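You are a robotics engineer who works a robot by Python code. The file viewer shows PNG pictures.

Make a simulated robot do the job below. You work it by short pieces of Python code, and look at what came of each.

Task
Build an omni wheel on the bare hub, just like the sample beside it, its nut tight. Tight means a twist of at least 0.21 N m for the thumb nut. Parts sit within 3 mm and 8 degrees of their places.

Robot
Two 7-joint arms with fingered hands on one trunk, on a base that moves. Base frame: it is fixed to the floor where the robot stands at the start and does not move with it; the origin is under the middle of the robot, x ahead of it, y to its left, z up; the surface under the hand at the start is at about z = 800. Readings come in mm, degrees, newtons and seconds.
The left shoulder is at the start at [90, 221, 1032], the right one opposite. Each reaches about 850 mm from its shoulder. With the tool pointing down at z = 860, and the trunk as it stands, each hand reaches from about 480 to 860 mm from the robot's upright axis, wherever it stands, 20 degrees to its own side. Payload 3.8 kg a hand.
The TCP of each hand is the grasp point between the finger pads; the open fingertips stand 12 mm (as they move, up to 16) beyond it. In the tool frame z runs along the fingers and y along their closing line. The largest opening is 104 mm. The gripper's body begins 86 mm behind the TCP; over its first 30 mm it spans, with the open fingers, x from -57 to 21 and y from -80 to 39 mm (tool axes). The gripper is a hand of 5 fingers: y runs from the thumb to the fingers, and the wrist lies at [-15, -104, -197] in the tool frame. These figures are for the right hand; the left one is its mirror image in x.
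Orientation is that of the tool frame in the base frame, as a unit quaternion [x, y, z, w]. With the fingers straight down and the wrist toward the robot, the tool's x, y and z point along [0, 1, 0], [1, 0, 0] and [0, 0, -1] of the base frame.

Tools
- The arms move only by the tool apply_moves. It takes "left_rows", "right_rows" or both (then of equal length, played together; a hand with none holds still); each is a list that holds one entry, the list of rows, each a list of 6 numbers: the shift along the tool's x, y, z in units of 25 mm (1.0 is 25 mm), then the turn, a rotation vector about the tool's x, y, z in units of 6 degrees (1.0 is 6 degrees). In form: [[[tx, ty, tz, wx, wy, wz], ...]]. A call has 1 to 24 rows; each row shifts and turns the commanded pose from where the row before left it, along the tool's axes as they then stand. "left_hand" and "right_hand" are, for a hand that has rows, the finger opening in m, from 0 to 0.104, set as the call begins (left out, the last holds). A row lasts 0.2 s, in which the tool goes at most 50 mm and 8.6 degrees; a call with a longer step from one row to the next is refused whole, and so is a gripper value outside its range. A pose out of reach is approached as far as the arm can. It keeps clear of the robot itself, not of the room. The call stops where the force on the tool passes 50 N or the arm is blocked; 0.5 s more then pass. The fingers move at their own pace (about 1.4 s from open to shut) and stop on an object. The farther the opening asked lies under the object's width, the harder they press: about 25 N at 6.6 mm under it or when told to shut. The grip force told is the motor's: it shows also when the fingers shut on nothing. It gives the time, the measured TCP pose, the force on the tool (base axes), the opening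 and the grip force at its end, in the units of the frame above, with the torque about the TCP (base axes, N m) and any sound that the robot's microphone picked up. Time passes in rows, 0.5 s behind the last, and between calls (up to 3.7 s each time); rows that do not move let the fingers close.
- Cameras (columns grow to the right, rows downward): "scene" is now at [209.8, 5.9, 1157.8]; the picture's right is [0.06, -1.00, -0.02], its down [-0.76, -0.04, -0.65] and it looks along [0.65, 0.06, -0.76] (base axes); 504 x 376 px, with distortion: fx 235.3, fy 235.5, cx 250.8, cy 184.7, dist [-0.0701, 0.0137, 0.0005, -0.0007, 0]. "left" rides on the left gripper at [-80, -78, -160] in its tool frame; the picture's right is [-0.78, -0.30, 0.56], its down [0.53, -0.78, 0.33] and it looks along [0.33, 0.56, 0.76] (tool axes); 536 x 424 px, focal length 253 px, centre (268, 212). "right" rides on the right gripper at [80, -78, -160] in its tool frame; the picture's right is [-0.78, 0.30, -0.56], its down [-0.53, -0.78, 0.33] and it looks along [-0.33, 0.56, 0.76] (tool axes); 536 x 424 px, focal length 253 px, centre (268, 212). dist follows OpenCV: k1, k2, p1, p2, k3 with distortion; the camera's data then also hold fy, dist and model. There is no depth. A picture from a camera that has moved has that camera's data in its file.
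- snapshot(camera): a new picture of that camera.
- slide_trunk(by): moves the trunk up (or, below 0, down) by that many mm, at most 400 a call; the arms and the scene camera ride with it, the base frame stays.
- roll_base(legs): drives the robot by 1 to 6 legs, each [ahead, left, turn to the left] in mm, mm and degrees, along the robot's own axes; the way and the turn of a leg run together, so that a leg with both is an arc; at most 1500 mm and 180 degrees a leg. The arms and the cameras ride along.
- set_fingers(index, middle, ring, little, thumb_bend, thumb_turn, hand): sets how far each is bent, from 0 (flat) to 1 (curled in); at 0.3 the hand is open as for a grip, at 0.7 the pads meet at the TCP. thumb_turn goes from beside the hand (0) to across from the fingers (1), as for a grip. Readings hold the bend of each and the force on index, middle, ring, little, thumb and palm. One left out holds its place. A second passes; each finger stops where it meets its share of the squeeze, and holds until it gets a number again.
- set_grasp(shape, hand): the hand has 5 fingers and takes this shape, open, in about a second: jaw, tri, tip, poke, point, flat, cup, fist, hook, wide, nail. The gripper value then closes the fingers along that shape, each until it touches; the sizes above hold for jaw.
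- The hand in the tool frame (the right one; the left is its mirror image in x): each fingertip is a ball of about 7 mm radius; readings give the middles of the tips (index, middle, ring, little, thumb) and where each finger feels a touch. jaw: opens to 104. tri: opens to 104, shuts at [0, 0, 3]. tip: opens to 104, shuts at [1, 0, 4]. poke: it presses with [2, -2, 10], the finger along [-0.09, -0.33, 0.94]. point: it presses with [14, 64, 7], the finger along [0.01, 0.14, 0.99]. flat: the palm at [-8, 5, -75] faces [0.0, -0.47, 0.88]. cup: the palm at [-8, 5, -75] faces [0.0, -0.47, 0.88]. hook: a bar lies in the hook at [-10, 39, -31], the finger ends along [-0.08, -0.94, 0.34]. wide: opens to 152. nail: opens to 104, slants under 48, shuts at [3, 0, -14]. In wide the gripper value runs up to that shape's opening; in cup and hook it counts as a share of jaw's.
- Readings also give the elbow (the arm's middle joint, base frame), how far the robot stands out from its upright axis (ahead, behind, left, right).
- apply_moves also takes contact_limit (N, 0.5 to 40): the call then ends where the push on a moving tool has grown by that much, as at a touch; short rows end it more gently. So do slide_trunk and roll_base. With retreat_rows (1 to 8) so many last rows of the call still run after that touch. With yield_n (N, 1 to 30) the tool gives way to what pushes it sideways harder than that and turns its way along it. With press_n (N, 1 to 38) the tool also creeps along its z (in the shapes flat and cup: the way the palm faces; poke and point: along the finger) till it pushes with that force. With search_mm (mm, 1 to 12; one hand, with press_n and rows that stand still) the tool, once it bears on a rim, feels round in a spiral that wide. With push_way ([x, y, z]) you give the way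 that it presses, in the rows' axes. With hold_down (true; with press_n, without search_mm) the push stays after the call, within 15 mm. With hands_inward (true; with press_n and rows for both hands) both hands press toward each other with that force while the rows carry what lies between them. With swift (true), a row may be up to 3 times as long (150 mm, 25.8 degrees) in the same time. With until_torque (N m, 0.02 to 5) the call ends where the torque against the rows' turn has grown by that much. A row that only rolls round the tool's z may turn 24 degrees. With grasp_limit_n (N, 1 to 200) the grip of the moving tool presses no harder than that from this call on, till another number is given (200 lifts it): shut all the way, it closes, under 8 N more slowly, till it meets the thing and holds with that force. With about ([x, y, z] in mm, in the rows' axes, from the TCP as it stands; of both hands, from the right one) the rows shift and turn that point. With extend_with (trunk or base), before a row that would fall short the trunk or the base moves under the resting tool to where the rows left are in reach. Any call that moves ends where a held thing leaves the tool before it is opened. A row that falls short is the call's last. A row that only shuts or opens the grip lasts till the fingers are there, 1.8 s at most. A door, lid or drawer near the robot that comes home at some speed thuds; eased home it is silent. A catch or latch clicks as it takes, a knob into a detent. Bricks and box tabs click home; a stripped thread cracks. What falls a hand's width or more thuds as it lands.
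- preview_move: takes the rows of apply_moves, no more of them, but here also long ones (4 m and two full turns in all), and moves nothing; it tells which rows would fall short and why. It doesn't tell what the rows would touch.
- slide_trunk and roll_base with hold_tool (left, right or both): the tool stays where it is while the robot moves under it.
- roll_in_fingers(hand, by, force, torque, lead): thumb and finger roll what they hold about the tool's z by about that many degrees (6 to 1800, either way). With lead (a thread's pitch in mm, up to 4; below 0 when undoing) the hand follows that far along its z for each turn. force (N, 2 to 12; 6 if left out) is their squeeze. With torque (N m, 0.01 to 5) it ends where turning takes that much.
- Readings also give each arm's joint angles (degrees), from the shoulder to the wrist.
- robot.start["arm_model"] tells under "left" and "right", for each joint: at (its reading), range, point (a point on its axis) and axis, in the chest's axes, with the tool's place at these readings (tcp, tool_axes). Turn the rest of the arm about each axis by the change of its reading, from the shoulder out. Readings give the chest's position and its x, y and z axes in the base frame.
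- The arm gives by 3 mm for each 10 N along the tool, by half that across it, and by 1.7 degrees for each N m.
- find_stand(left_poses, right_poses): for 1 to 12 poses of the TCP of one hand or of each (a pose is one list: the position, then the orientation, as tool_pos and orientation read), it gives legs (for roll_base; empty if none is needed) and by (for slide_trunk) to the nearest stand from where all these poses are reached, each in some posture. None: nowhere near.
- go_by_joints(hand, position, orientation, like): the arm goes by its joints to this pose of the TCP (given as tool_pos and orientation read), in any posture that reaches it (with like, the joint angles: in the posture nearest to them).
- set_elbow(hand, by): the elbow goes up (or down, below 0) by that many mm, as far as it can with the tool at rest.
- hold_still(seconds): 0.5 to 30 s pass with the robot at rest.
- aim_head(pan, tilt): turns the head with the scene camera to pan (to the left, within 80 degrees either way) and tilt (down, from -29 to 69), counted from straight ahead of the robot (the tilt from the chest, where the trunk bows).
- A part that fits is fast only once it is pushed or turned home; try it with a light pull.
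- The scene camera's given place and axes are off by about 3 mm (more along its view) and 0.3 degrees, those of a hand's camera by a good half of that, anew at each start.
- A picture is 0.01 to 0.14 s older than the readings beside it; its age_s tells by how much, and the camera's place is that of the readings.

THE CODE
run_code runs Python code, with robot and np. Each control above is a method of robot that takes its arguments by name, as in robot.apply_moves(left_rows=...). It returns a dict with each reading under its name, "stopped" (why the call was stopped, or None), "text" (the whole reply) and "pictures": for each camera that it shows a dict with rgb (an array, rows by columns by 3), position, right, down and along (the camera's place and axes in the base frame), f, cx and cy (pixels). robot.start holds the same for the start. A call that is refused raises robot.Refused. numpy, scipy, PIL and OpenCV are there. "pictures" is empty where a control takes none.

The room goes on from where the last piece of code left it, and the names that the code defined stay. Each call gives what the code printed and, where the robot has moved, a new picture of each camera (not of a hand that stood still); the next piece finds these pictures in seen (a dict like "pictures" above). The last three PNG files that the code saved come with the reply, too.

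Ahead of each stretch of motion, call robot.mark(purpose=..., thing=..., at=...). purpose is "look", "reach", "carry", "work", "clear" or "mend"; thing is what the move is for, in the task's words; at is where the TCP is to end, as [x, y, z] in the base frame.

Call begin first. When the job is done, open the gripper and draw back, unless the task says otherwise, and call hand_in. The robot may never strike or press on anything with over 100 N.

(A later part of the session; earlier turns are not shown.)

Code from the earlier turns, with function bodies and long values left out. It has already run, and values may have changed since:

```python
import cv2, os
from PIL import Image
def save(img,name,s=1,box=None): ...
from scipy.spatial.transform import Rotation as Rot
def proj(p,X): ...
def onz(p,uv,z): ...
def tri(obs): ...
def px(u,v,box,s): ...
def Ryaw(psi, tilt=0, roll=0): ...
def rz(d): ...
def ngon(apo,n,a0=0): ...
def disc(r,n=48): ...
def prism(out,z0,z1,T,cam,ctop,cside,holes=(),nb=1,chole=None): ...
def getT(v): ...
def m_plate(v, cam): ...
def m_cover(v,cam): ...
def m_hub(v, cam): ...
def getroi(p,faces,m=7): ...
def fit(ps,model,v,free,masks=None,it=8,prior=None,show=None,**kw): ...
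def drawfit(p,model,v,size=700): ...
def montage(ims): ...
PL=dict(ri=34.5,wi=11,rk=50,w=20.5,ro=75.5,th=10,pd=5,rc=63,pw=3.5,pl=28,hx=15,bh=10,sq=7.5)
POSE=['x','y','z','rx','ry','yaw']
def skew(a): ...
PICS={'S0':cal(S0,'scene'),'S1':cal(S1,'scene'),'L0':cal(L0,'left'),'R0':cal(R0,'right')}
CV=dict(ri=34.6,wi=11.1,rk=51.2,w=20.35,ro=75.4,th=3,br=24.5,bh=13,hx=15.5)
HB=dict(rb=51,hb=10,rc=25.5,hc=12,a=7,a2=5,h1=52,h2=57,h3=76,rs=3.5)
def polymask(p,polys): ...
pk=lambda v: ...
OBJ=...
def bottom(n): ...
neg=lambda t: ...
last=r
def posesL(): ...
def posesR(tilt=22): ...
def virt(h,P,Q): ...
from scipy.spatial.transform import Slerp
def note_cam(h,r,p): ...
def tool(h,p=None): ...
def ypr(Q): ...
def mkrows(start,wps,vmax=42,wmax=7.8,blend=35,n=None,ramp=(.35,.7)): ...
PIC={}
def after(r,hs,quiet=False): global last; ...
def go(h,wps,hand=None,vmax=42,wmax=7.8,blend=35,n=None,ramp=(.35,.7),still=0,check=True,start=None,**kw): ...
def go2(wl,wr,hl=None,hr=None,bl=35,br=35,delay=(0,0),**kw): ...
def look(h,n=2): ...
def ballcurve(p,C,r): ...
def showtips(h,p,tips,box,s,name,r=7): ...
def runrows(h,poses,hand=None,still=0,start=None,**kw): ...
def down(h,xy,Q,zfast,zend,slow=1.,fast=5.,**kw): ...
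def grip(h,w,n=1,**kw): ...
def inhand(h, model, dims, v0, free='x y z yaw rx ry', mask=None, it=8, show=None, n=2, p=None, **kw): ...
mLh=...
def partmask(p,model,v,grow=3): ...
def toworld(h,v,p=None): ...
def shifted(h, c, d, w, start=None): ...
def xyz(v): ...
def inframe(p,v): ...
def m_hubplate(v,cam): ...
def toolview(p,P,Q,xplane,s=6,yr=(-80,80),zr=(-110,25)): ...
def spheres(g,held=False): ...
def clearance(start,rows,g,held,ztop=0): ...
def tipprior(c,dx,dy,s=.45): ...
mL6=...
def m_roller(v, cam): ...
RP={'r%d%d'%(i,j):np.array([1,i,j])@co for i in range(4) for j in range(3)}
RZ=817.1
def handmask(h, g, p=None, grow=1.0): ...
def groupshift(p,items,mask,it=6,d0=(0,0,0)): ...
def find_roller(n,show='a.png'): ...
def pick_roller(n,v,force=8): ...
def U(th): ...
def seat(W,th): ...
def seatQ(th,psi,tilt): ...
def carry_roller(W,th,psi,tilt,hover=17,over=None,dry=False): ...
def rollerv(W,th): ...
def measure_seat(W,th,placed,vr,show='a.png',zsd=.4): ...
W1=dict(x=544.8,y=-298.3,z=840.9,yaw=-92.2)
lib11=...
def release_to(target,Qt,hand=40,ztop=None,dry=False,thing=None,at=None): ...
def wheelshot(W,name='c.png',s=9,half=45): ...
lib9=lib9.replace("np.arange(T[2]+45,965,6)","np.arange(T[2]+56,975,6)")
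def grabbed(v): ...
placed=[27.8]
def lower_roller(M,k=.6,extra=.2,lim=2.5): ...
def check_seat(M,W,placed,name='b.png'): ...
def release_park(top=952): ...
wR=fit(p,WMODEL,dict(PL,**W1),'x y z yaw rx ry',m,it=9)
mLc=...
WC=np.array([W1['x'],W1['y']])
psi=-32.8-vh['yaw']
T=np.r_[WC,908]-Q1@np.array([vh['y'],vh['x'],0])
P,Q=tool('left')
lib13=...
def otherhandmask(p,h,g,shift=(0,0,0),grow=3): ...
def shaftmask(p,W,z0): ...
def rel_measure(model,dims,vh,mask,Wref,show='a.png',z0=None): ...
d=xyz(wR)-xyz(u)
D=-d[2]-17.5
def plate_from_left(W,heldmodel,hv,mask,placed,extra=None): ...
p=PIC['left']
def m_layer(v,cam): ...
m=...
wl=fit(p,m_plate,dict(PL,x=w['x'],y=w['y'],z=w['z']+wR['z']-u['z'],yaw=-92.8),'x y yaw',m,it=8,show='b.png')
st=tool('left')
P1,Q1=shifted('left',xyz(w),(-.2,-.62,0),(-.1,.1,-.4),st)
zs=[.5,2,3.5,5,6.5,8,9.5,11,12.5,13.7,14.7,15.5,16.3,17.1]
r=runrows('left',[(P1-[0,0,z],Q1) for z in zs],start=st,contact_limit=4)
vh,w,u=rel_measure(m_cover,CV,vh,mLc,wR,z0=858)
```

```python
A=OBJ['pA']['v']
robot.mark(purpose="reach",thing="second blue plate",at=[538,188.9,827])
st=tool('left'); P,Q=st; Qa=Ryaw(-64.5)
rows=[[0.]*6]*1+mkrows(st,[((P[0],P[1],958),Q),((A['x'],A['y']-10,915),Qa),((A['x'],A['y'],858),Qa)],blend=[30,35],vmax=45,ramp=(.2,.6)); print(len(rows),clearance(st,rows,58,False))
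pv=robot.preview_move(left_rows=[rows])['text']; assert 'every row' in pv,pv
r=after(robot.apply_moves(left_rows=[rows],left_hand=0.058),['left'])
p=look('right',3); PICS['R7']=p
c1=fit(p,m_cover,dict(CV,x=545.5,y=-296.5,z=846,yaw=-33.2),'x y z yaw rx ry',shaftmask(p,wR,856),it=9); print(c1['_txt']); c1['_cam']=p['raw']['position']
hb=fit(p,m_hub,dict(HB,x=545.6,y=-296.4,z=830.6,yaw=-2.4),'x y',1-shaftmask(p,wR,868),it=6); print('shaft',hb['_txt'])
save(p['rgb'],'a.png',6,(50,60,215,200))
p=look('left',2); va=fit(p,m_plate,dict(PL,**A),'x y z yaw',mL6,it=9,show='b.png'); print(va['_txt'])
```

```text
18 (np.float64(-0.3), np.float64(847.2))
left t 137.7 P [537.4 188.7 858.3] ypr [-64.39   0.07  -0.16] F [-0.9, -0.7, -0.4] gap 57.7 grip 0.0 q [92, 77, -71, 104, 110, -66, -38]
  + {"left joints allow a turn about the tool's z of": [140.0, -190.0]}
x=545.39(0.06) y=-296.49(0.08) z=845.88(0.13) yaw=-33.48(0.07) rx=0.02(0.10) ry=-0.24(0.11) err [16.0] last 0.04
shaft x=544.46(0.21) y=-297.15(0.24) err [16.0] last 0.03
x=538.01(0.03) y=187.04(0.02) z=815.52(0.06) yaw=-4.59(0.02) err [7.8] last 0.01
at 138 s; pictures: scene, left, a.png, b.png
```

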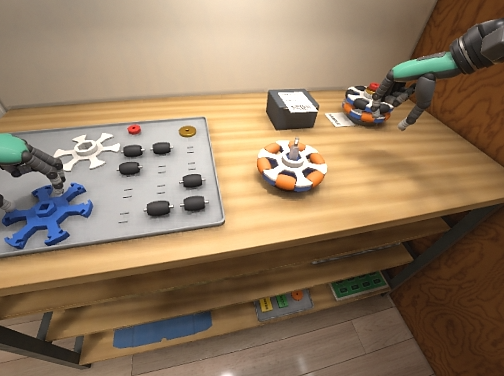

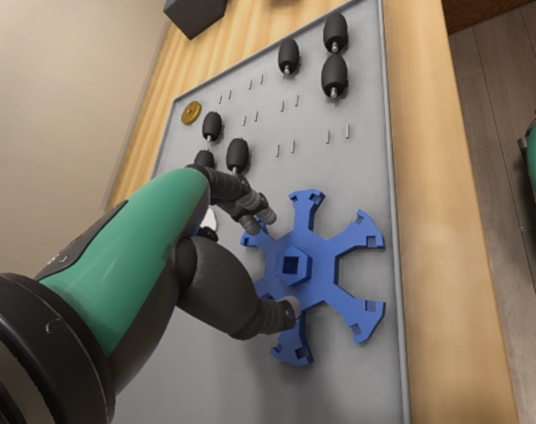

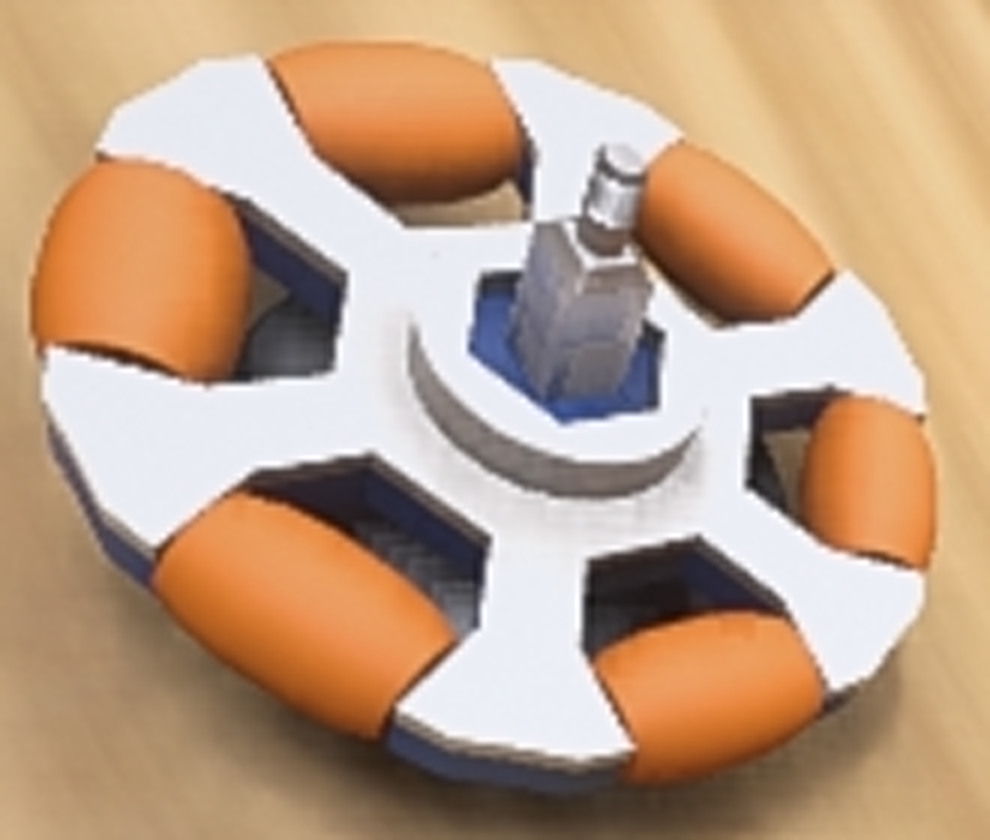

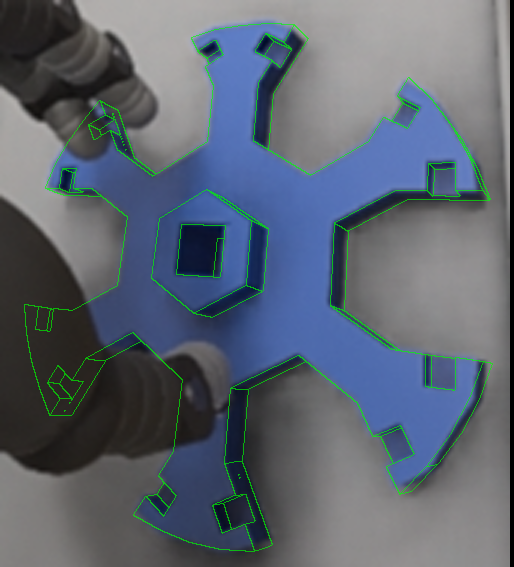

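```python
st=tool('left'); P=st[0]; Q=Ryaw(va['yaw']-60); T=xyz(va)+[0,0,13.0]-Q@np.array([0.5,0,0])
ps=[(np.r_[P[:2]+(T[:2]-P[:2])*a,P[2]+(T[2]-P[2])*b],Q) for a,b in ((.7,.12),(1,.38),(1,.66),(1,.85),(1,.95),(1,1))]
r=runrows('left',ps,start=st,hand=44); assert not r['stopped']
r=grip('left',15,n=3,grasp_limit_n=11)
vh=inhand('left',m_plate,PL,dict(x=0,y=0.5,z=-13,yaw=60),mask=mLh)
assert abs(vh['yaw']-60)<8 and abs(vh['x'])<3 and abs(vh['y'])<3 and r['left_grasp_force']>7
psi=-2.5-vh['yaw']; Q1=Ryaw(psi); T=np.r_[WC+[1.0,0.5],940]-Q1@np.array([vh['y'],vh['x'],0])
robot.mark(purpose="carry",thing="second blue plate",at=[round(T[0],1),round(T[1],1),883])
P,Q=tool('left')
r=go('left',[((P[0],P[1],895),Q),((T[0],T[1]+60,955),Q1),(T,Q1)],blend=[45,30],vmax=45)
vh,w,u=rel_measure(m_plate,PL,vh,mLh,c1)
```

```text
left t 139.1 P [537.8 187.1 828.7] ypr [-6.48e+01  2.00e-01  6.00e-02] F [-0.1, -0.4, 4.2] gap 43.5 grip 0.1 q [89, 77, -72, 104, 109, -62, -40]
  + {'left_touch': [None, [11.5, 27.1, 12.3], None, None, [-3.9, -34.3, 11.8]], "left joints allow a turn about the tool's z of": [140.0, -190.0]}
left t 140.2 P [537.4 187.  828.7] ypr [-6.482e+01  1.800e-01  2.000e-02] F [-0.3, -0.6, 3.0] gap 25.8 grip 10.6 q [89, 77, -72, 104, 109, -62, -40]
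  + {'left_mean force': [0.25, -0.2, 3.41], 'left_touch': [[-8.7, 16.4, 6.9], [8.8, 14.2, 4.1], None, None, [-0.3, -17.8, 3.9]], 'right_mean force': [-0.23, 0.14, -0.22], "left joints allow a turn about the tool's z of": [140.0, -190.0]}
  tips [-8.9, 19.0, 4.5] [9.0, 18.9, 4.7] [0.1, -21.3, 3.2] ff [6.8, 4.7, 0.0, 0.0, 10.1, 0.1]
  in hand: x=-0.74(0.03) y=0.81(0.02) z=-12.53(0.06) yaw=60.32(0.03) rx=0.05(0.07) ry=0.19(0.05) err [8.6] last 0.05
left t 143.7 P [ 546.  -297.6  935.9] ypr [-62.86  -0.3    0.  ] F [-0.3, -0.4, 0.3] gap 23.9 grip 11.0 q [114, -2, -83, 65, 88, -63, 10]
  + {'left_touch': [[-5.1, 14.1, 4.1], [8.5, 14.4, 3.8], None, None, [-0.1, -15.9, 3.1]], "left joints allow a turn about the tool's z of": [40.0, -70.0]}
  in hand: x=-0.47(0.04) y=2.40(0.04) z=-12.59(0.08) yaw=64.96(0.05) rx=0.28(0.11) ry=0.49(0.08) err [13.1] last 0.37
  left : {'x': 547.88, 'y': -295.99, 'z': 923.31, 'yaw': 2.1, 'rx': 0.84, 'ry': 0.11}
  right: x=548.29(0.06) y=-295.39(0.08) z=922.71(0.09) yaw=2.37(0.04) rx=1.06(0.06) ry=-0.34(0.05) err [13.2] last 0.03
  right cam moved [ 0.2 -0.2 -0.3]  offset to target [ -2.89  -1.1  -76.83] yaw 24.15
at 144 s; pictures: scene, left, a.png
```

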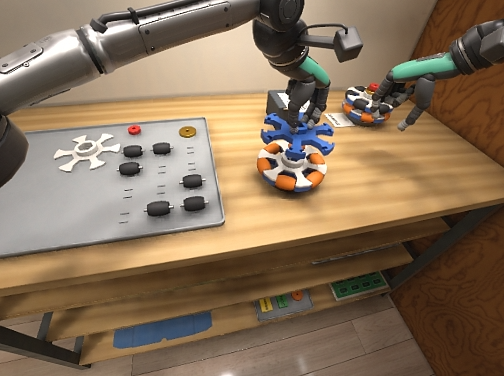

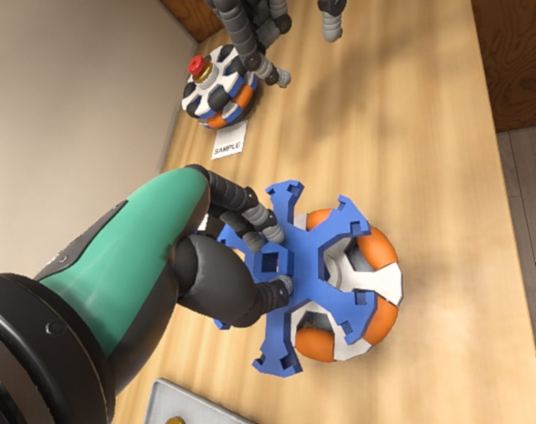

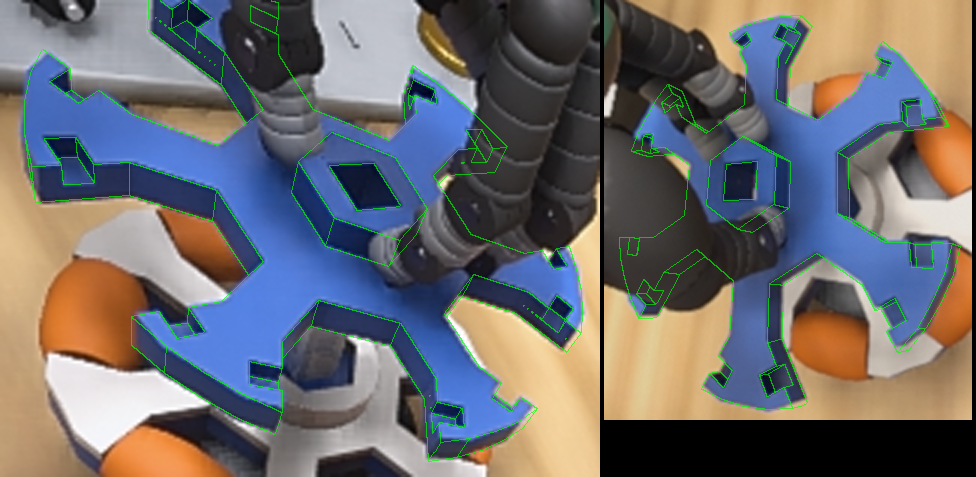

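```python
st=tool('left'); P1,Q1=shifted('left',xyz(w),(-3.1,-1.25,0),(-.9,0.1,-5.2),st); sl=Slerp([0,1],Rot.from_matrix([st[1],Q1]))
ps=[(st[0]+(P1-st[0])*.55,sl(.5).as_matrix()),(P1-[0,0,3],Q1)]+[(P1-[0,0,z],Q1) for z in (8,13,18,21.5,23)]
r=runrows('left',ps,start=st,contact_limit=4)
vh,w,u=rel_measure(m_plate,PL,vh,mLh,c1,show=None)
def stud_rel(w,u,zoom='a.png',guess=7):
    ims=[];obs=[]
    for p,v in ((PIC['left'],w),(PIC['right'],u)):
        q=inframe(p,v); c=proj(q,np.array([0,0,guess])); x0,y0=int(c[0])-15,int(c[1])-15
        ims.append(cv2.resize(np.ascontiguousarray(p['rgb'][y0:y0+30,x0:x0+30]),None,fx=16,fy=16,interpolation=cv2.INTER_CUBIC)); obs.append((q,(x0,y0)))
    Image.fromarray(montage(ims)).save(zoom); return obs
ob=stud_rel(w,u)
```

```text
left t 145.6 P [ 543.8 -298.9  912.2] ypr [-67.78   0.41  -0.77] F [0.4, 0.0, -1.0] gap 23.9 grip 11.3 q [112, -1, -84, 65, 91, -60, 4]
  + {'left_touch': [[-4.8, 13.8, 4.5], [8.9, 14.2, 4.1], None, None, [0.4, -16.0, 2.7]], "left joints allow a turn about the tool's z of": [40.0, -80.0]}
  in hand: x=-0.32(0.03) y=2.54(0.03) z=-12.79(0.05) yaw=65.67(0.03) rx=0.83(0.08) ry=0.78(0.06) err [10.3] last 0.03
  left : {'x': 545.91, 'y': -297.81, 'z': 899.38, 'yaw': -2.11, 'rx': 0.37, 'ry': 0.08}
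  right: x=546.87(0.07) y=-297.40(0.10) z=899.46(0.12) yaw=-2.38(0.05) rx=-0.11(0.08) ry=0.02(0.08) err [13.8] last 0.03
  right cam moved [ 0.1 -0.3 -0.2]  offset to target [ -1.47   0.91 -53.58] yaw 28.9
at 146 s; pictures: scene, left, a.png
```

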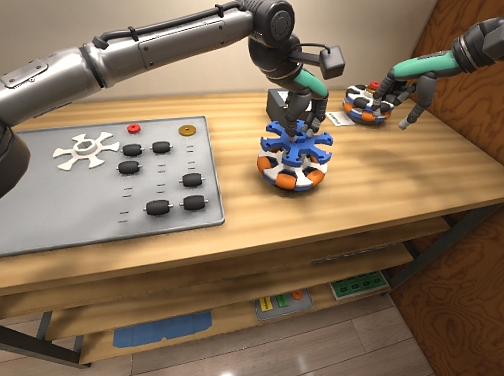

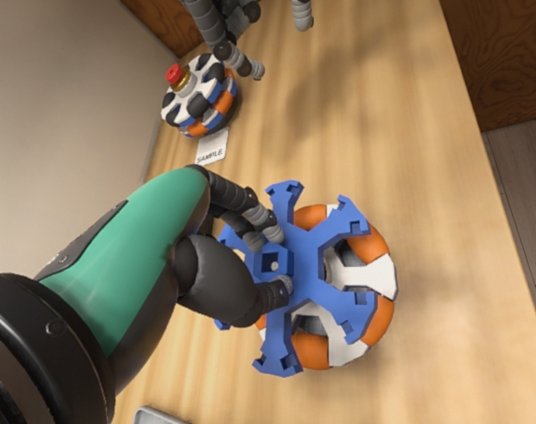

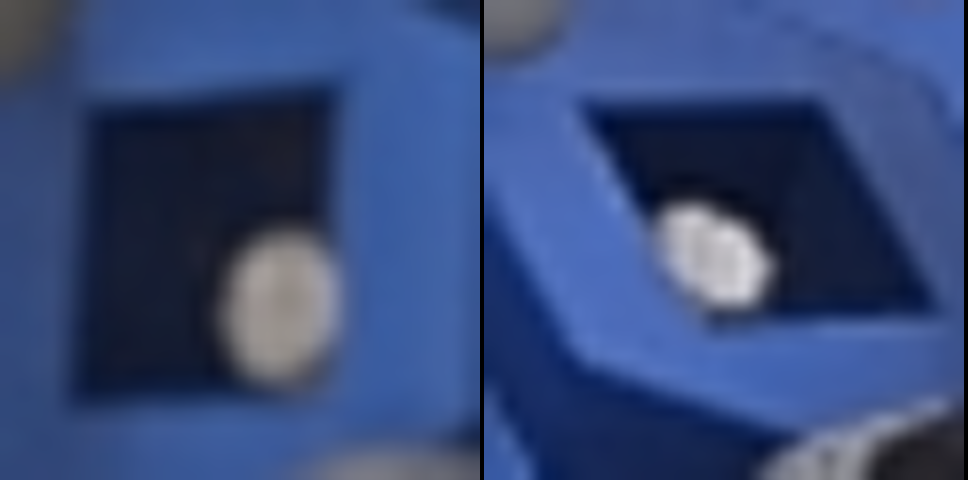

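```python
X,e=tri([(ob[0][0],px(283,305,ob[0][1],16)),(ob[1][0],px(219,260,ob[1][1],16))]); Xw=getT(w)[0]@X; print(np.round(Xw,2),e)
assert np.linalg.norm(Xw[:2]-[-1.7,.8])<1.3
st=tool('left'); P1,Q1=shifted('left',xyz(w),(Xw[0],Xw[1],0),(-.1,0,-.6),st)
zs=[0,1.5,3,4.5,6,8,11,15,19,23,26,27.5,28.5,29.5,30.5,31.5]
r=runrows('left',[(P1-[0,0,z],Q1) for z in zs],start=st,contact_limit=5); print(r['left_moment'])
vh,w,u=rel_measure(m_plate,PL,vh,mLh,c1,z0=882)
```

```text
[-0.89  1.9   5.11] [array([0.35, 0.02]), array([ 0.26, -0.12])]
Traceback (most recent call last):
  File "code57", line 3, in <module>
    assert np.linalg.norm(Xw[:2]-[-1.7,.8])<1.3
           ^^^^^^^^^^^^^^^^^^^^^^^^^^^^^^^^^^^^
AssertionError
at 146 s; pictures: none, as the robot has not moved
```

```python
e1=getT(w)[0]@onz(ob[0][0],px(283,305,ob[0][1],16),6.6); e2=getT(w)[0]@onz(ob[1][0],px(219,260,ob[1][1],16),6.6); print(e1,e2)
Xw=(e1+e2)/2*.7+.3*np.array([-1.7,.8,6.6]); print(Xw); assert np.linalg.norm(e1-e2)<1.5
st=tool('left'); P1,Q1=shifted('left',xyz(w),(Xw[0],Xw[1],0),(-.1,0,-.6),st)
zs=[0,1.5,3,4.5,6,8,11,15,19,23,26,27.5,28.5,29.5,30.5,31.5]
r=runrows('left',[(P1-[0,0,z],Q1) for z in zs],start=st,contact_limit=5); print(r['left_moment'])
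vh,w,u=rel_measure(m_plate,PL,vh,mLh,c1,z0=882)
```

```text
[-1.50721925  2.21191699  6.61630995] [-2.1893729   0.64426545  6.60725087]
[-1.80380725  1.23966386  6.60824629]
Traceback (most recent call last):
  File "code58", line 3, in <module>
    Xw=(e1+e2)/2*.7+.3*np.array([-1.7,.8,6.6]); print(Xw); assert np.linalg.norm(e1-e2)<1.5
                                                                  ^^^^^^^^^^^^^^^^^^^^^^^^^
AssertionError
at 146 s; pictures: none, as the robot has not moved
```

```python
st=tool('left'); P1,Q1=shifted('left',xyz(w),(-1.4,1.5,0),(-.1,0,-.6),st)
zs=[0,1.5,3,4.5,6,8,11,15,19,23,26,27.5,28.5,29.5,30.5,31.5,32.5]
r=runrows('left',[(P1-[0,0,z],Q1) for z in zs],start=st,contact_limit=5); print(r['left_moment'])
vh,w,u=rel_measure(m_plate,PL,vh,mLh,c1,z0=882)
```

```text
left t 149.5 P [ 542.4 -297.8  884.3] ypr [-68.3    0.45  -0.78] F [-1.5, -0.1, -0.1] gap 23.2 grip 10.7 q [109, 0, -85, 67, 89, -58, 4]
STOPPED stopped in row 17 (left hand): the force on the tool changed by as much as was asked; the commanded pose now lies on the row's line, as far along as the tool got
  + {'left_touch': [[-4.0, 13.9, 3.5], [7.8, 14.2, 4.5], None, None, [1.0, -16.1, 3.1]], "left joints allow a turn about the tool's z of": [40.0, -80.0], 'stopped in row 17 (left hand)': "the force on the tool changed by as much as was asked; the commanded pose now lies on the row's line, as far along as the tool got"}
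[-0.02, -0.02, 0.02]
  in hand: x=-0.54(0.03) y=3.23(0.03) z=-12.83(0.06) yaw=67.44(0.03) rx=0.71(0.08) ry=0.50(0.06) err [10.0] last 0.05
  left : {'x': 545.09, 'y': -296.22, 'z': 871.47, 'yaw': -0.87, 'rx': 0.02, 'ry': 0.08}
  right: x=546.41(0.08) y=-295.74(0.11) z=870.48(0.14) yaw=-1.01(0.06) rx=-0.19(0.09) ry=0.16(0.11) err [12.7] last 0.03
  right cam moved [-0.2 -0.1  0.1]  offset to target [ -1.02  -0.75 -24.6 ] yaw 27.52
at 149 s; pictures: scene, left, a.png
```

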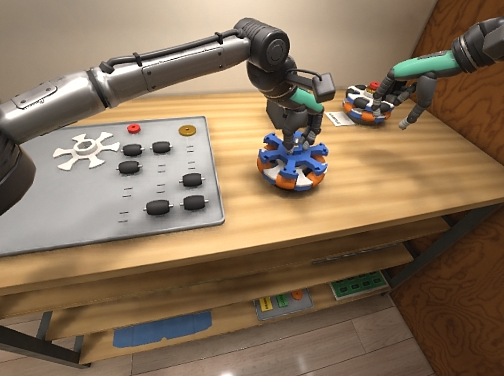

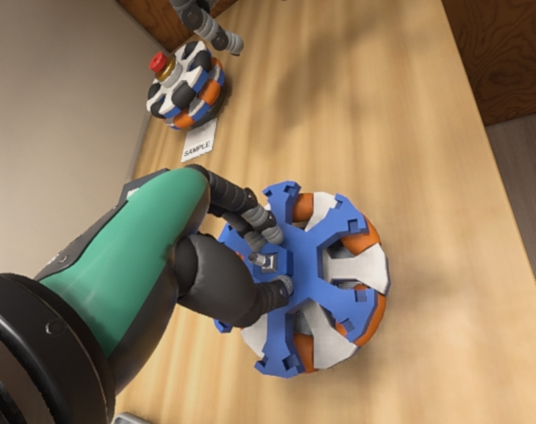

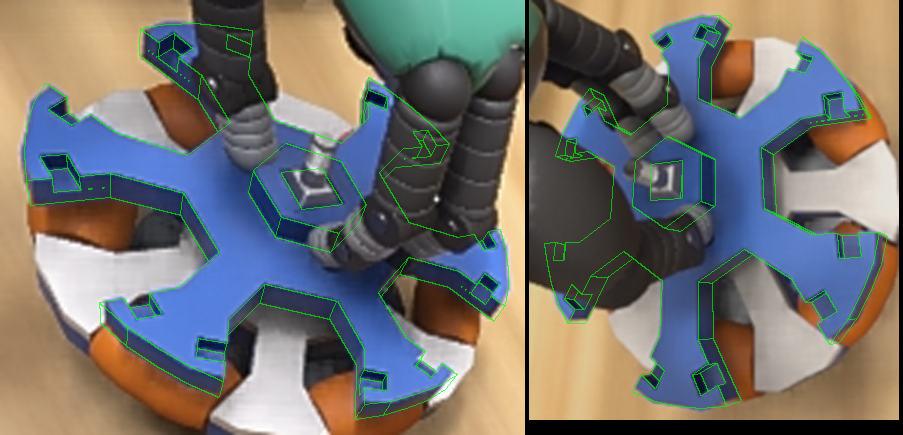

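```python
W2=dict(x=545.7,y=-296.8,z=870.2,yaw=-1.0); WC=np.array([W2['x'],W2['y']])
def m_plate2(v,cam):
    f=m_plate(v,cam); u=dict(HB,x=v['x'],y=v['y'],z=v['z']-40,yaw=-2.4); g=m_hub(u,cam)
    up=[(k+20,P) for k,P in g[-1-len([1 for k,P in g if k>=10]):]]
    return f+prism(ngon(HB['a'],4),51,HB['h1'],getT(u),cam,25,25)+up
WMODEL=m_plate2; THING='black roller 1'; TRAY={'cB'}; placed=[]
robot.mark(purpose="reach",thing=THING,at=[556.8,-83.6,822])
P,Q=tool('left'); x,y=RP['r12']
r=go2([((P[0],P[1],960),Q),((640,330,925),Ryaw(-30))],[((530,-260,950),Ryaw(12)),((x,y,905),Ryaw(-2.6)),((x,y,851),Ryaw(-2.6))],hl=58,bl=30,br=[80,30],delay=(1,7))
v=find_roller('r12','a.png'); _=wheelshot(W2)
```

```text
left t 155.7 P [642.3 328.8 924.7] ypr [-30.17   0.21   0.16] F [-0.3, -0.7, -0.7] gap 57.9 grip 0.0 q [106, 71, -75, 76, 100, -70, -22]
right t 155.7 P [557.6 -84.5 849.8] ypr [-2.54 -0.08  0.15] F [0.4, -0.3, 0.8] gap 40.6 grip 0.1 q [112, 26, -94, 104, 59, -80, 81]
  + {"left joints allow a turn about the tool's z of": [50.0, -160.0], "right joints allow a turn about the tool's z of": [120.0, -160.0]}
shift [-0.38  0.63  0.97] [0.02 0.03 0.06] 0.02 | x=556.55(0.06) y=-83.05(0.06) yaw=-3.11(0.19) err [11.6] last 0.06 | off grid [ 0.17 -0.1 ]
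at 156 s; pictures: scene, right, left, a.png, c.png
```

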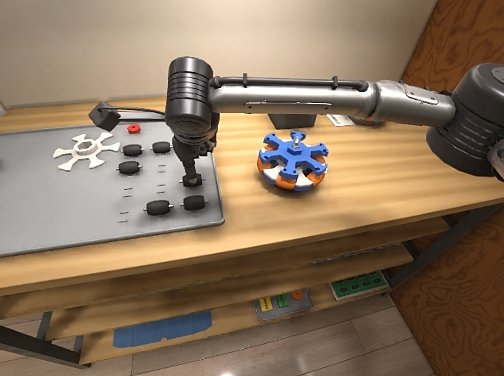

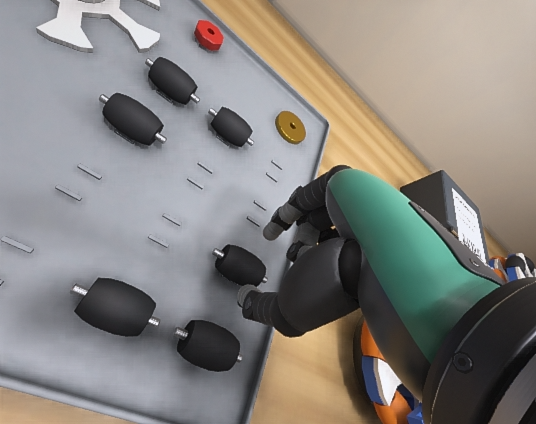

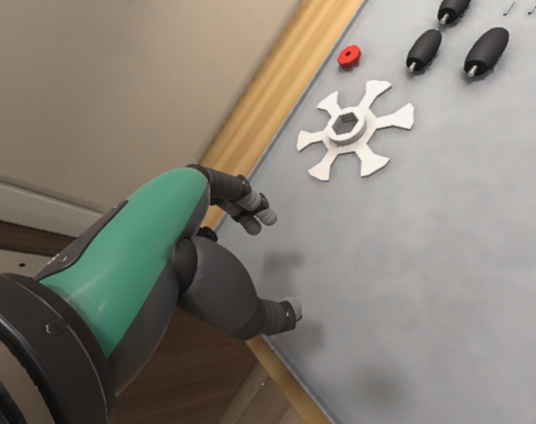

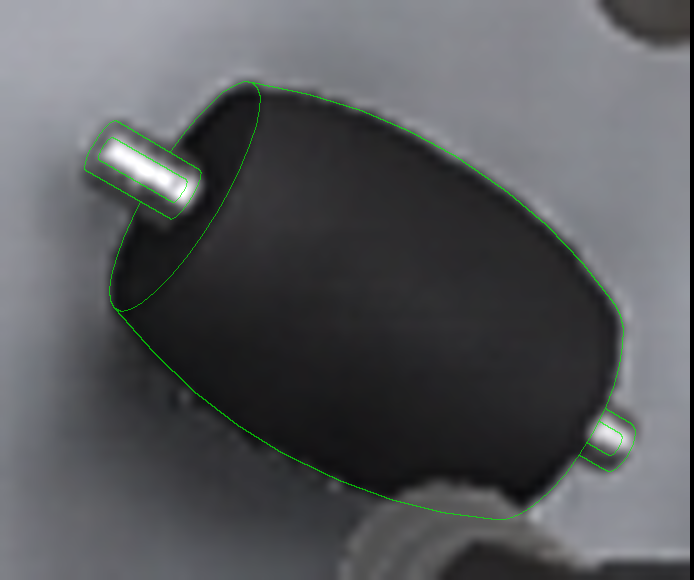

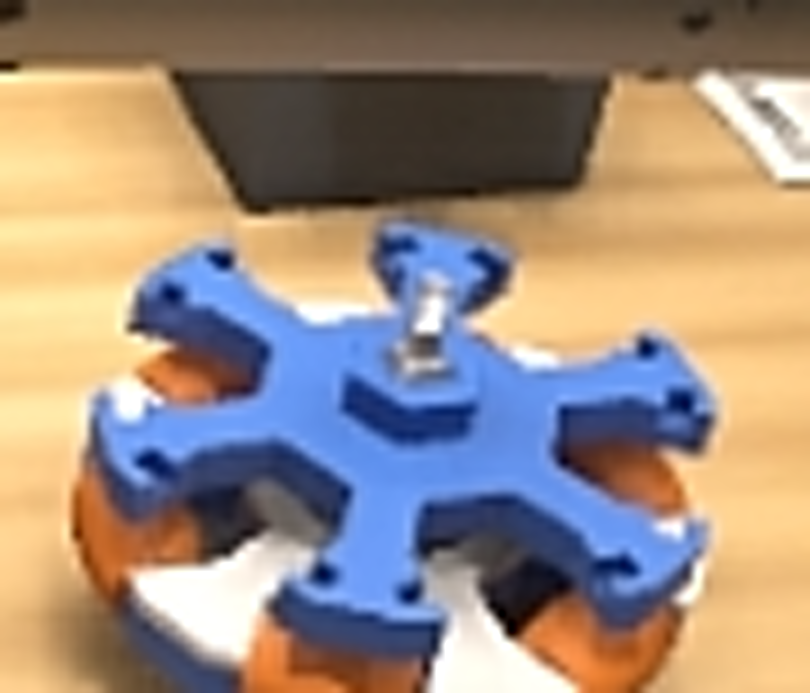

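```python
for th,psi,tilt in [(-1,-1,25),(59,59,25),(119,-61,22),(179,-1,15),(179,-1,18),(239,59,22),(239,-121,25),(299,-61,25)]:
    print(th,psi,carry_roller(W2,th,psi,tilt,dry=True).split('\n')[0])
r=pick_roller('r12',v); vr=grabbed(v)
r=carry_roller(W2,-1,-1,25)
M=measure_seat(W2,-1,placed,vr,zsd=.3)
```

```text
top 926 rows 9 clear (np.float64(38.2), np.float64(14.2))
-1 -1 every row is in reach
top 926 rows 13 clear (np.float64(50.4), np.float64(21.5))
59 59 every row is in reach
top 926 rows 13 clear (np.float64(49.8), np.float64(21.1))
119 -61 every row is in reach
top 926 rows 9 clear (np.float64(35.2), np.float64(14.1))
179 -1 every row is in reach
top 926 rows 10 clear (np.float64(35.3), np.float64(14.1))
179 -1 every row is in reach
top 950 rows 14 clear (np.float64(16.0), np.float64(25.2))
239 59 every row is in reach
top 938 rows 21 clear (np.float64(14.3), np.float64(21.5))
239 -121 every row is in reach
top 950 rows 14 clear (np.float64(16.9), np.float64(24.2))
299 -61 every row is in reach
right t 157.0 P [556.5 -83.2 823.2] ypr [-2.53 -0.16  0.13] F [0.0, 0.2, -0.8] gap 40.6 grip 0.1 q [110, 26, -96, 104, 55, -78, 83]
  + {"right joints allow a turn about the tool's z of": [130.0, -160.0]}
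right t 158.5 P [556.6 -83.3 823.2] ypr [-2.53 -0.15  0.1 ] F [0.7, -0.6, -0.8] gap 27.3 grip 8.3 q [110, 26, -96, 104, 55, -78, 83]
  + {'left_mean force': [-0.15, -0.14, -0.01], 'right_mean force': [0.71, -0.35, 0.0], 'right_touch': [[-0.3, 14.3, 4.2], None, None, None, [0.0, -13.7, 2.0]], "right joints allow a turn about the tool's z of": [130.0, -160.0]}
  tips [0.4, 18.9, 3.5] [-8.5, -4.1, -55.0] [0.3, -19.4, 2.0] ff [7.4, 0.1, 0.1, 0.0, 6.4, 0.0]
  axis under TCP by 4.91 (0.05)
  in hand: x=0.36(0.12) y=-0.63(0.10) z=-4.81(0.19) yaw=-0.71(0.23) rx=0.07(0.40) err [10.2] last 0.11
top 926 rows 10 clear (np.float64(38.1), np.float64(14.3))
right t 161.0 P [ 609.1 -298.4  889.2] ypr [ -1.15 -24.6   -0.32] F [0.5, -0.1, -0.6] gap 27.4 grip 8.1 q [114, 38, -88, 73, 87, -88, 32]
  + {'right_touch': [[0.0, 13.7, 3.8], None, None, None, [-0.3, -12.8, 1.1]], "right joints allow a turn about the tool's z of": [80.0, -70.0]}
  in hand: x=0.02(0.17) y=-0.51(0.14) z=-4.73(0.24) yaw=-0.15(0.28) rx=-0.26(0.47) err [13.7] last 0.17
  plate x=543.74(0.03) y=-297.65(0.03) z=870.43(0.07) yaw=-1.01(0.02) err [14.0] last 0.00
  to seat: radial -0.65 axial 0.12 z -18.42 rot [ 0.62 -0.01  0.17]
at 161 s; pictures: scene, right, a.png
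```

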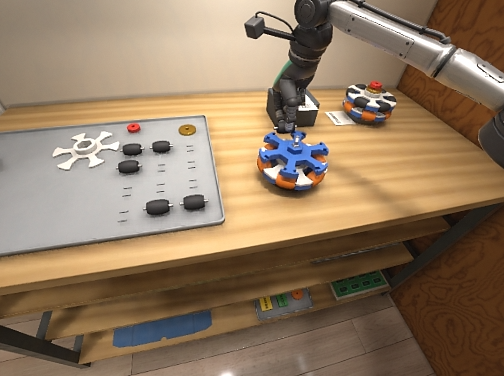

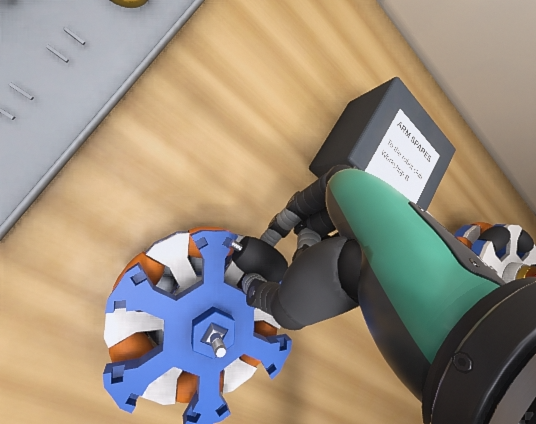

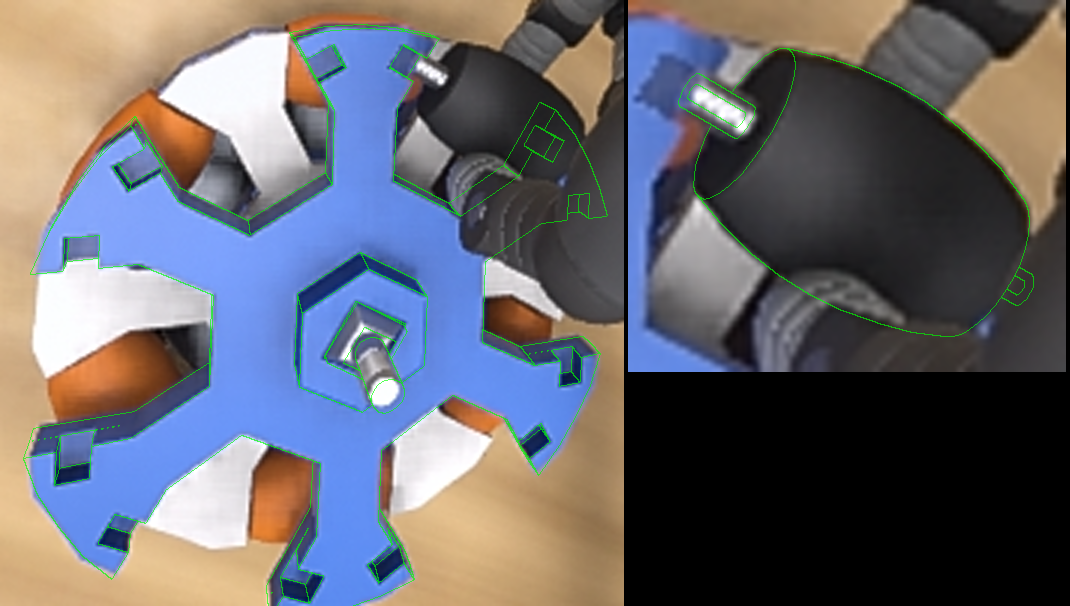

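```python
lib11=lib11.replace("max(B[2]+12,","max(B[2]+24,"); exec(lib11); open('lib11.py','w').write(lib11)
def cycle(th_done,nxt,name,th,psi,tilt):
    global M,THING,v,vr
    r=lower_roller(M); e=check_seat(M,W2,placed)
    assert abs(e[2])<1.0 and np.abs(e[:2]).max()<1.5,e
    placed.append(th_done); THING=name
    r=release_to(np.r_[RP[nxt],851],Ryaw(-2.6)); v=find_roller(nxt,None)
    assert np.linalg.norm(xyz(v)[:2]-RP[nxt])<5 and abs(v['z']-RZ)<4
    r=pick_roller(nxt,v); assert 20<r['right_finger_gap']<31; vr=grabbed(v)
    r=carry_roller(W2,th,psi,tilt); assert not r['stopped']
    M=measure_seat(W2,th,placed,vr,zsd=.3)
cycle(-1,'r31','black roller 2',299,-61,25)
```

```text
right t 162.9 P [ 608.9 -297.7  870.9] ypr [ -1.25 -24.42   0.14] F [0.9, -0.2, 0.5] gap 27.4 grip 8.3 q [112, 39, -88, 74, 86, -86, 33]
  + {'right_touch': [[-0.5, 13.7, 3.8], None, None, None, [0.0, -12.8, 1.8]], "right joints allow a turn about the tool's z of": [90.0, -70.0]}
  seated? radial 0.16 axial -0.07 z 2.33 yaw -1.02
Traceback (most recent call last):
  File "code62", line 13, in <module>
    cycle(-1,'r31','black roller 2',299,-61,25)
    ~~~~~^^^^^^^^^^^^^^^^^^^^^^^^^^^^^^^^^^^^^^
  File "code62", line 6, in cycle
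    assert abs(e[2])<1.0 and np.abs(e[:2]).max()<1.5,e
           ^^^^^^^^^^^^^^^^^^^^^^^^^^^^^^^^^^^^^^^^^
AssertionError: [ 0.16486151 -0.0651942   2.32522108]
at 163 s; pictures: scene, right, b.png
```

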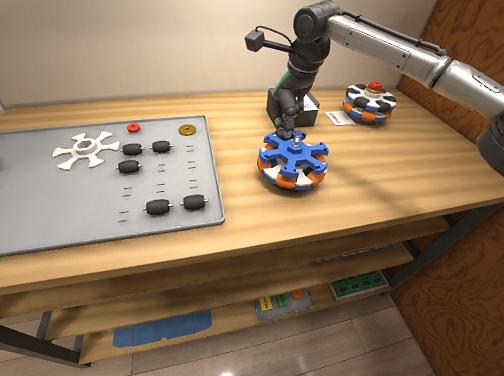

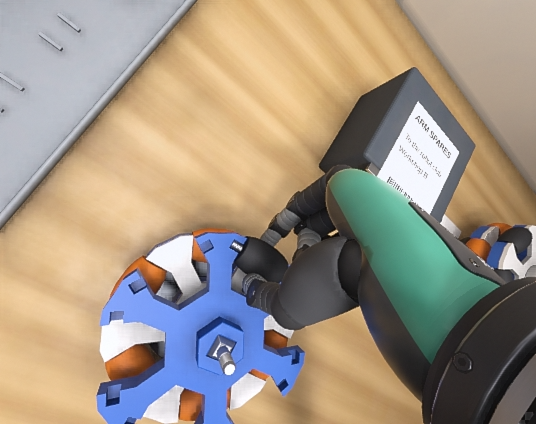

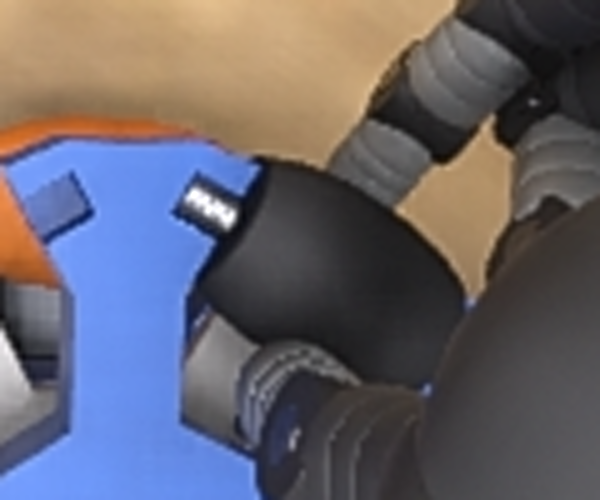

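```python
p=PIC['right']; m=handmask('right',27,p)*partmask(M['v']['_q'],m_roller,M['v'],3)
w=fit(p,WMODEL,dict(PL,**W2),'x y z yaw rx ry',m,it=12,show='a.png'); print(w['_txt'])
R,t=getT(w); P,Q=tool('right',p); Hm=Q@np.array([[0,1,0],[1,0,0],[0,0,-1.]]); print('roller in plate frame',R.T@(P+Hm@xyz(M['v'])-t))
```

```text
x=544.15(0.03) y=-297.29(0.03) z=872.06(0.06) yaw=-1.14(0.02) rx=-0.27(0.05) ry=1.18(0.06) err [13.7] last 0.02
roller in plate frame [62.9461197   0.44834311 -4.2151941 ]
at 163 s; pictures: a.png
```

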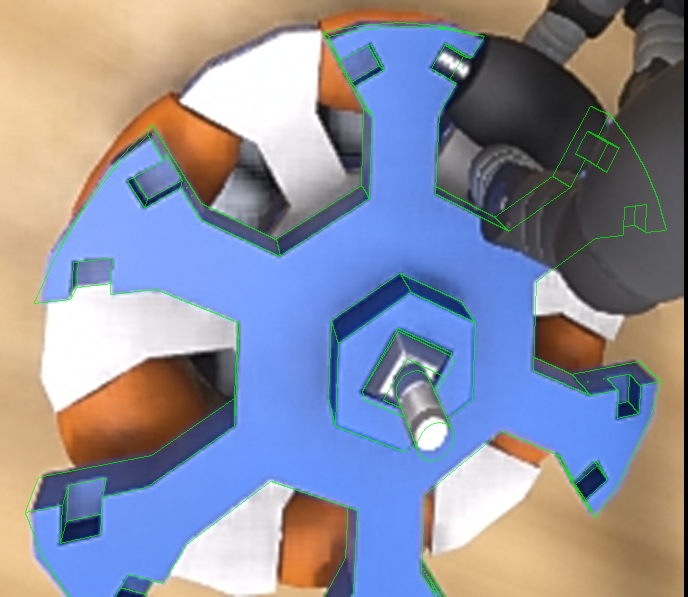

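```python
lib12b=r'''
def check_seat(M,W,placed,name='b.png'):
    p=look('right',2); m=handmask('right',last['right_finger_gap'],p); P,Q=tool('right',p); v=M['v']
    Hm=Q@np.array([[0,1,0],[1,0,0],[0,0,-1.]]); c=P+Hm@xyz(v); m2=m*partmask(v['_q'],m_roller,v,3)
    for t_ in placed: m2=m2*partmask(p,m_roller,rollerv(W,t_),4)
    w=fit(p,WMODEL,dict(PL,**W),'x y z yaw',m2,it=8); w=fit(p,WMODEL,w,'x y z yaw rx ry',m2,it=4,prior=dict(rx=.7,ry=.7))
    R,t=getT(w); q=rz(M['w']['yaw']-M['th'])@R.T@(c-t); e=np.array([62.76,0,-3.95])-q
    print('  seated? radial %.2f axial %.2f z %.2f | yaw %.2f tilt %.2f %.2f'%(*e,w['yaw'],w['rx'],w['ry']))
    if name: save(p['rgb'],name,5,(195,205,315,305))
    return e
'''
exec(lib12b); open('lib12b.py','w').write(lib12b)
def fetch(th_done,nxt,name,th,psi,tilt):
    global M,THING,v,vr
    placed.append(th_done); THING=name
    r=release_to(np.r_[RP[nxt],851],Ryaw(-2.6)); v=find_roller(nxt,None)
    assert np.linalg.norm(xyz(v)[:2]-RP[nxt])<5 and abs(v['z']-RZ)<4
    r=pick_roller(nxt,v); assert 20<r['right_finger_gap']<31; vr=grabbed(v)
    r=carry_roller(W2,th,psi,tilt); assert not r['stopped']
    M=measure_seat(W2,th,placed,vr,zsd=.3)
def cycle(th_done,*a):
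    r=lower_roller(M,extra=-.5); e=check_seat(M,W2,placed)
    assert abs(e[2])<1.6 and np.abs(e[:2]).max()<1.5,e
    fetch(th_done,*a)
fetch(-1,'r31','black roller 2',299,-61,25)
```

```text
top 922 rows 13 clear 19.2
right t 166.8 P [682.1 -20.7 848.6] ypr [-2.3  -0.27  0.08] F [-0.3, -0.1, -0.1] gap 40.3 grip 0.1 q [111, 1, -95, 59, 64, -69, 63]
  + {"right joints allow a turn about the tool's z of": [40.0, -70.0]}
shift [-1.34  0.38  0.35] [0.02 0.03 0.08] 0.0 | x=683.01(0.05) y=-21.91(0.06) yaw=-3.15(0.18) err [11.3] last 0.04 | off grid [-0.03  0.02]
right t 168.0 P [683.2 -22.9 824.8] ypr [-2.77  0.09 -0.09] F [-0.7, -0.5, -0.3] gap 40.3 grip 0.1 q [109, 1, -96, 59, 62, -67, 65]
  + {"right joints allow a turn about the tool's z of": [40.0, -70.0]}
right t 169.5 P [683.2 -23.  825.1] ypr [-2.76  0.11 -0.08] F [-0.7, -0.3, 0.3] gap 24.8 grip 8.5 q [109, 1, -96, 60, 62, -67, 65]
  + {'left_mean force': [-0.05, -0.04, 0.21], 'right_mean force': [0.21, -0.04, 0.17], 'right_touch': [[0.1, 13.9, 4.0], None, None, None, [-0.4, -13.0, 2.9]], "right joints allow a turn about the tool's z of": [40.0, -70.0]}
  tips [0.2, 18.8, 2.9] [-8.4, -3.2, -56.2] [0.4, -19.1, 3.5] ff [7.1, 0.0, 0.0, 0.0, 7.1, 0.1]
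  axis under TCP by 6.03 (0.04)
  in hand: x=-0.08(0.12) y=0.19(0.10) z=-6.03(0.19) yaw=0.38(0.26) rx=0.66(0.41) err [9.6] last 0.11
top 926 rows 14 clear (np.float64(13.1), np.float64(14.1))
right t 172.8 P [ 578.6 -356.4  886.6] ypr [-60.82 -24.86   0.  ] F [0.0, -0.6, -0.1] gap 24.8 grip 8.0 q [114, 49, -89, 84, 82, -98, 91]
  + {'right_touch': [[-0.7, 14.6, 3.6], None, None, None, [0.3, -13.2, 2.9]], "right joints allow a turn about the tool's z of": [60.0, -150.0]}
  in hand: x=-0.25(0.13) y=0.56(0.14) z=-5.90(0.24) yaw=0.80(0.41) rx=0.32(0.51) err [14.0] last 0.11
  plate x=545.30(0.04) y=-296.48(0.02) z=872.53(0.06) yaw=-1.30(0.03) err [14.5] last 0.04
  to seat: radial -3.10 axial -0.92 z -12.80 rot [-0.3   0.55 -1.07]
at 173 s; pictures: scene, right, a.png
```

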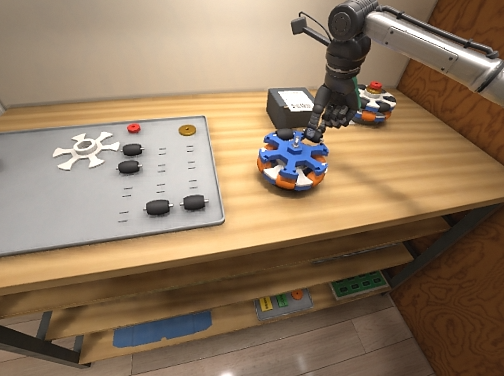

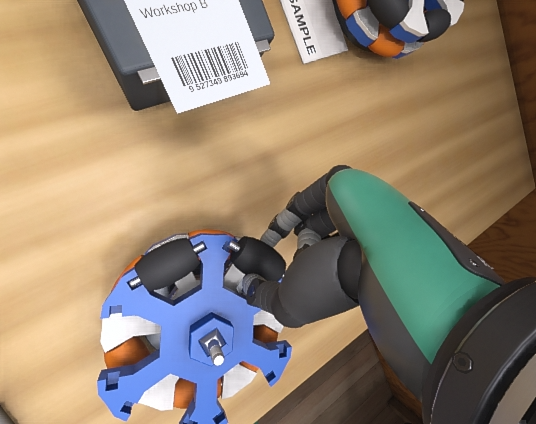

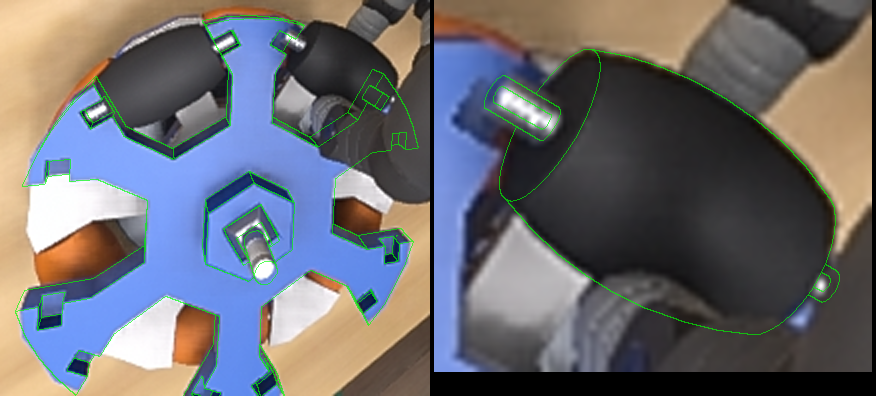

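```python
def lower_roller(M,k=.6,extra=.2,lim=2.5):
    st=M['st']; d=M['d']; P1,Q1=shifted('right',M['c'],(d[0],d[1],0),M['rot']*k,st); D=-d[2]
    z0=max(.2,D-16); zs=[z0]+[z for z in (D-14,D-11.5,D-9,D-6,D-3.5,D-1.8,D+extra) if z>z0+.5]
    return runrows('right',[(P1-[0,0,z],Q1) for z in zs],start=st,contact_limit=lim)
lib9=lib9.replace("off=Q@np.array([0.4,0,4.2])","off=Q@np.array([vr['y'],vr['x'],-vr['z']])").replace("hover=17","hover=18"); exec(lib9)
W2.update(x=544.8,y=-297.0,z=870.8,yaw=-1.2)
cycle(299,'r30','black roller 3',239,59,22)
```

```text
right t 174.6 P [ 575.6 -352.9  873.1] ypr [-61.3  -25.3   -0.43] F [-0.4, -0.8, -0.1] gap 24.8 grip 8.0 q [113, 49, -89, 84, 82, -97, 92]
  + {'right_touch': [[-0.4, 14.0, 4.0], None, None, None, [0.5, -12.6, 3.5]], "right joints allow a turn about the tool's z of": [60.0, -160.0]}
  seated? radial 0.62 axial -0.97 z 0.52 | yaw -0.95 tilt 0.08 0.16
top 924 rows 16 clear 19.7
right t 179.1 P [687.1  47.3 850.5] ypr [-2.89  0.07 -0.07] F [0.0, 0.0, 0.7] gap 40.2 grip 0.0 q [110, -16, -95, 38, 66, -68, 59]
  + {"right joints allow a turn about the tool's z of": [10.0, -60.0]}
shift [-1.97  0.54  1.01] [0.03 0.06 0.11] 0.02 | x=685.56(0.06) y=44.59(0.08) yaw=-3.13(0.18) err [10.9] last 0.14 | off grid [ 0.03 -0.08]
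right t 180.5 P [688.1  41.2 821.9] ypr [-2.52  0.04 -0.13] F [-0.8, -0.1, -0.6] gap 40.2 grip 0.2 q [106, -15, -93, 39, 61, -67, 60]
  + {"right joints allow a turn about the tool's z of": [10.0, -60.0]}
right t 182.0 P [688.2  41.2 822.2] ypr [-2.54  0.06 -0.14] F [-1.4, -0.4, 0.4] gap 25.5 grip 7.8 q [106, -15, -93, 39, 61, -67, 60]
  + {'left_mean force': [-0.02, -0.31, 0.03], 'right_mean force': [-0.51, 0.06, 0.34], 'right_touch': [[1.5, 14.5, 2.4], None, None, None, [0.5, -14.1, 3.3]], "right joints allow a turn about the tool's z of": [10.0, -60.0]}
  tips [1.3, 18.4, 3.2] [-9.1, -4.5, -57.2] [-0.1, -18.5, 3.4] ff [5.7, 0.1, 0.0, 0.0, 6.2, 0.1]
  axis under TCP by 3.82 (0.03)
  in hand: x=-0.56(0.13) y=1.98(0.09) z=-3.58(0.19) yaw=1.31(0.26) rx=0.67(0.37) err [9.0] last 0.27
top 950 rows 16 clear (np.float64(16.7), np.float64(25.2))
right t 185.6 P [ 512.5 -350.3  887.4] ypr [5.900e+01 2.213e+01 3.000e-02] F [-0.3, 0.8, -0.3] gap 25.6 grip 8.4 q [84, 82, -66, 103, 134, -52, -58]
  + {'right_touch': [[0.7, 13.3, 3.4], None, None, None, [0.4, -13.5, 4.1]], "right joints allow a turn about the tool's z of": [190.0, -140.0]}
  in hand: x=-1.13(0.16) y=2.39(0.13) z=-3.41(0.25) yaw=-2.51(0.44) rx=-0.22(0.58) err [13.0] last 0.18
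  plate x=545.20(0.13) y=-297.00(0.14) z=871.86(0.13) yaw=-1.32(0.07) err [13.7] last 0.12
  to seat: radial 0.47 axial 2.87 z -15.94 rot [-0.4  -0.67  2.29]
at 186 s; pictures: scene, right, b.png, a.png
```

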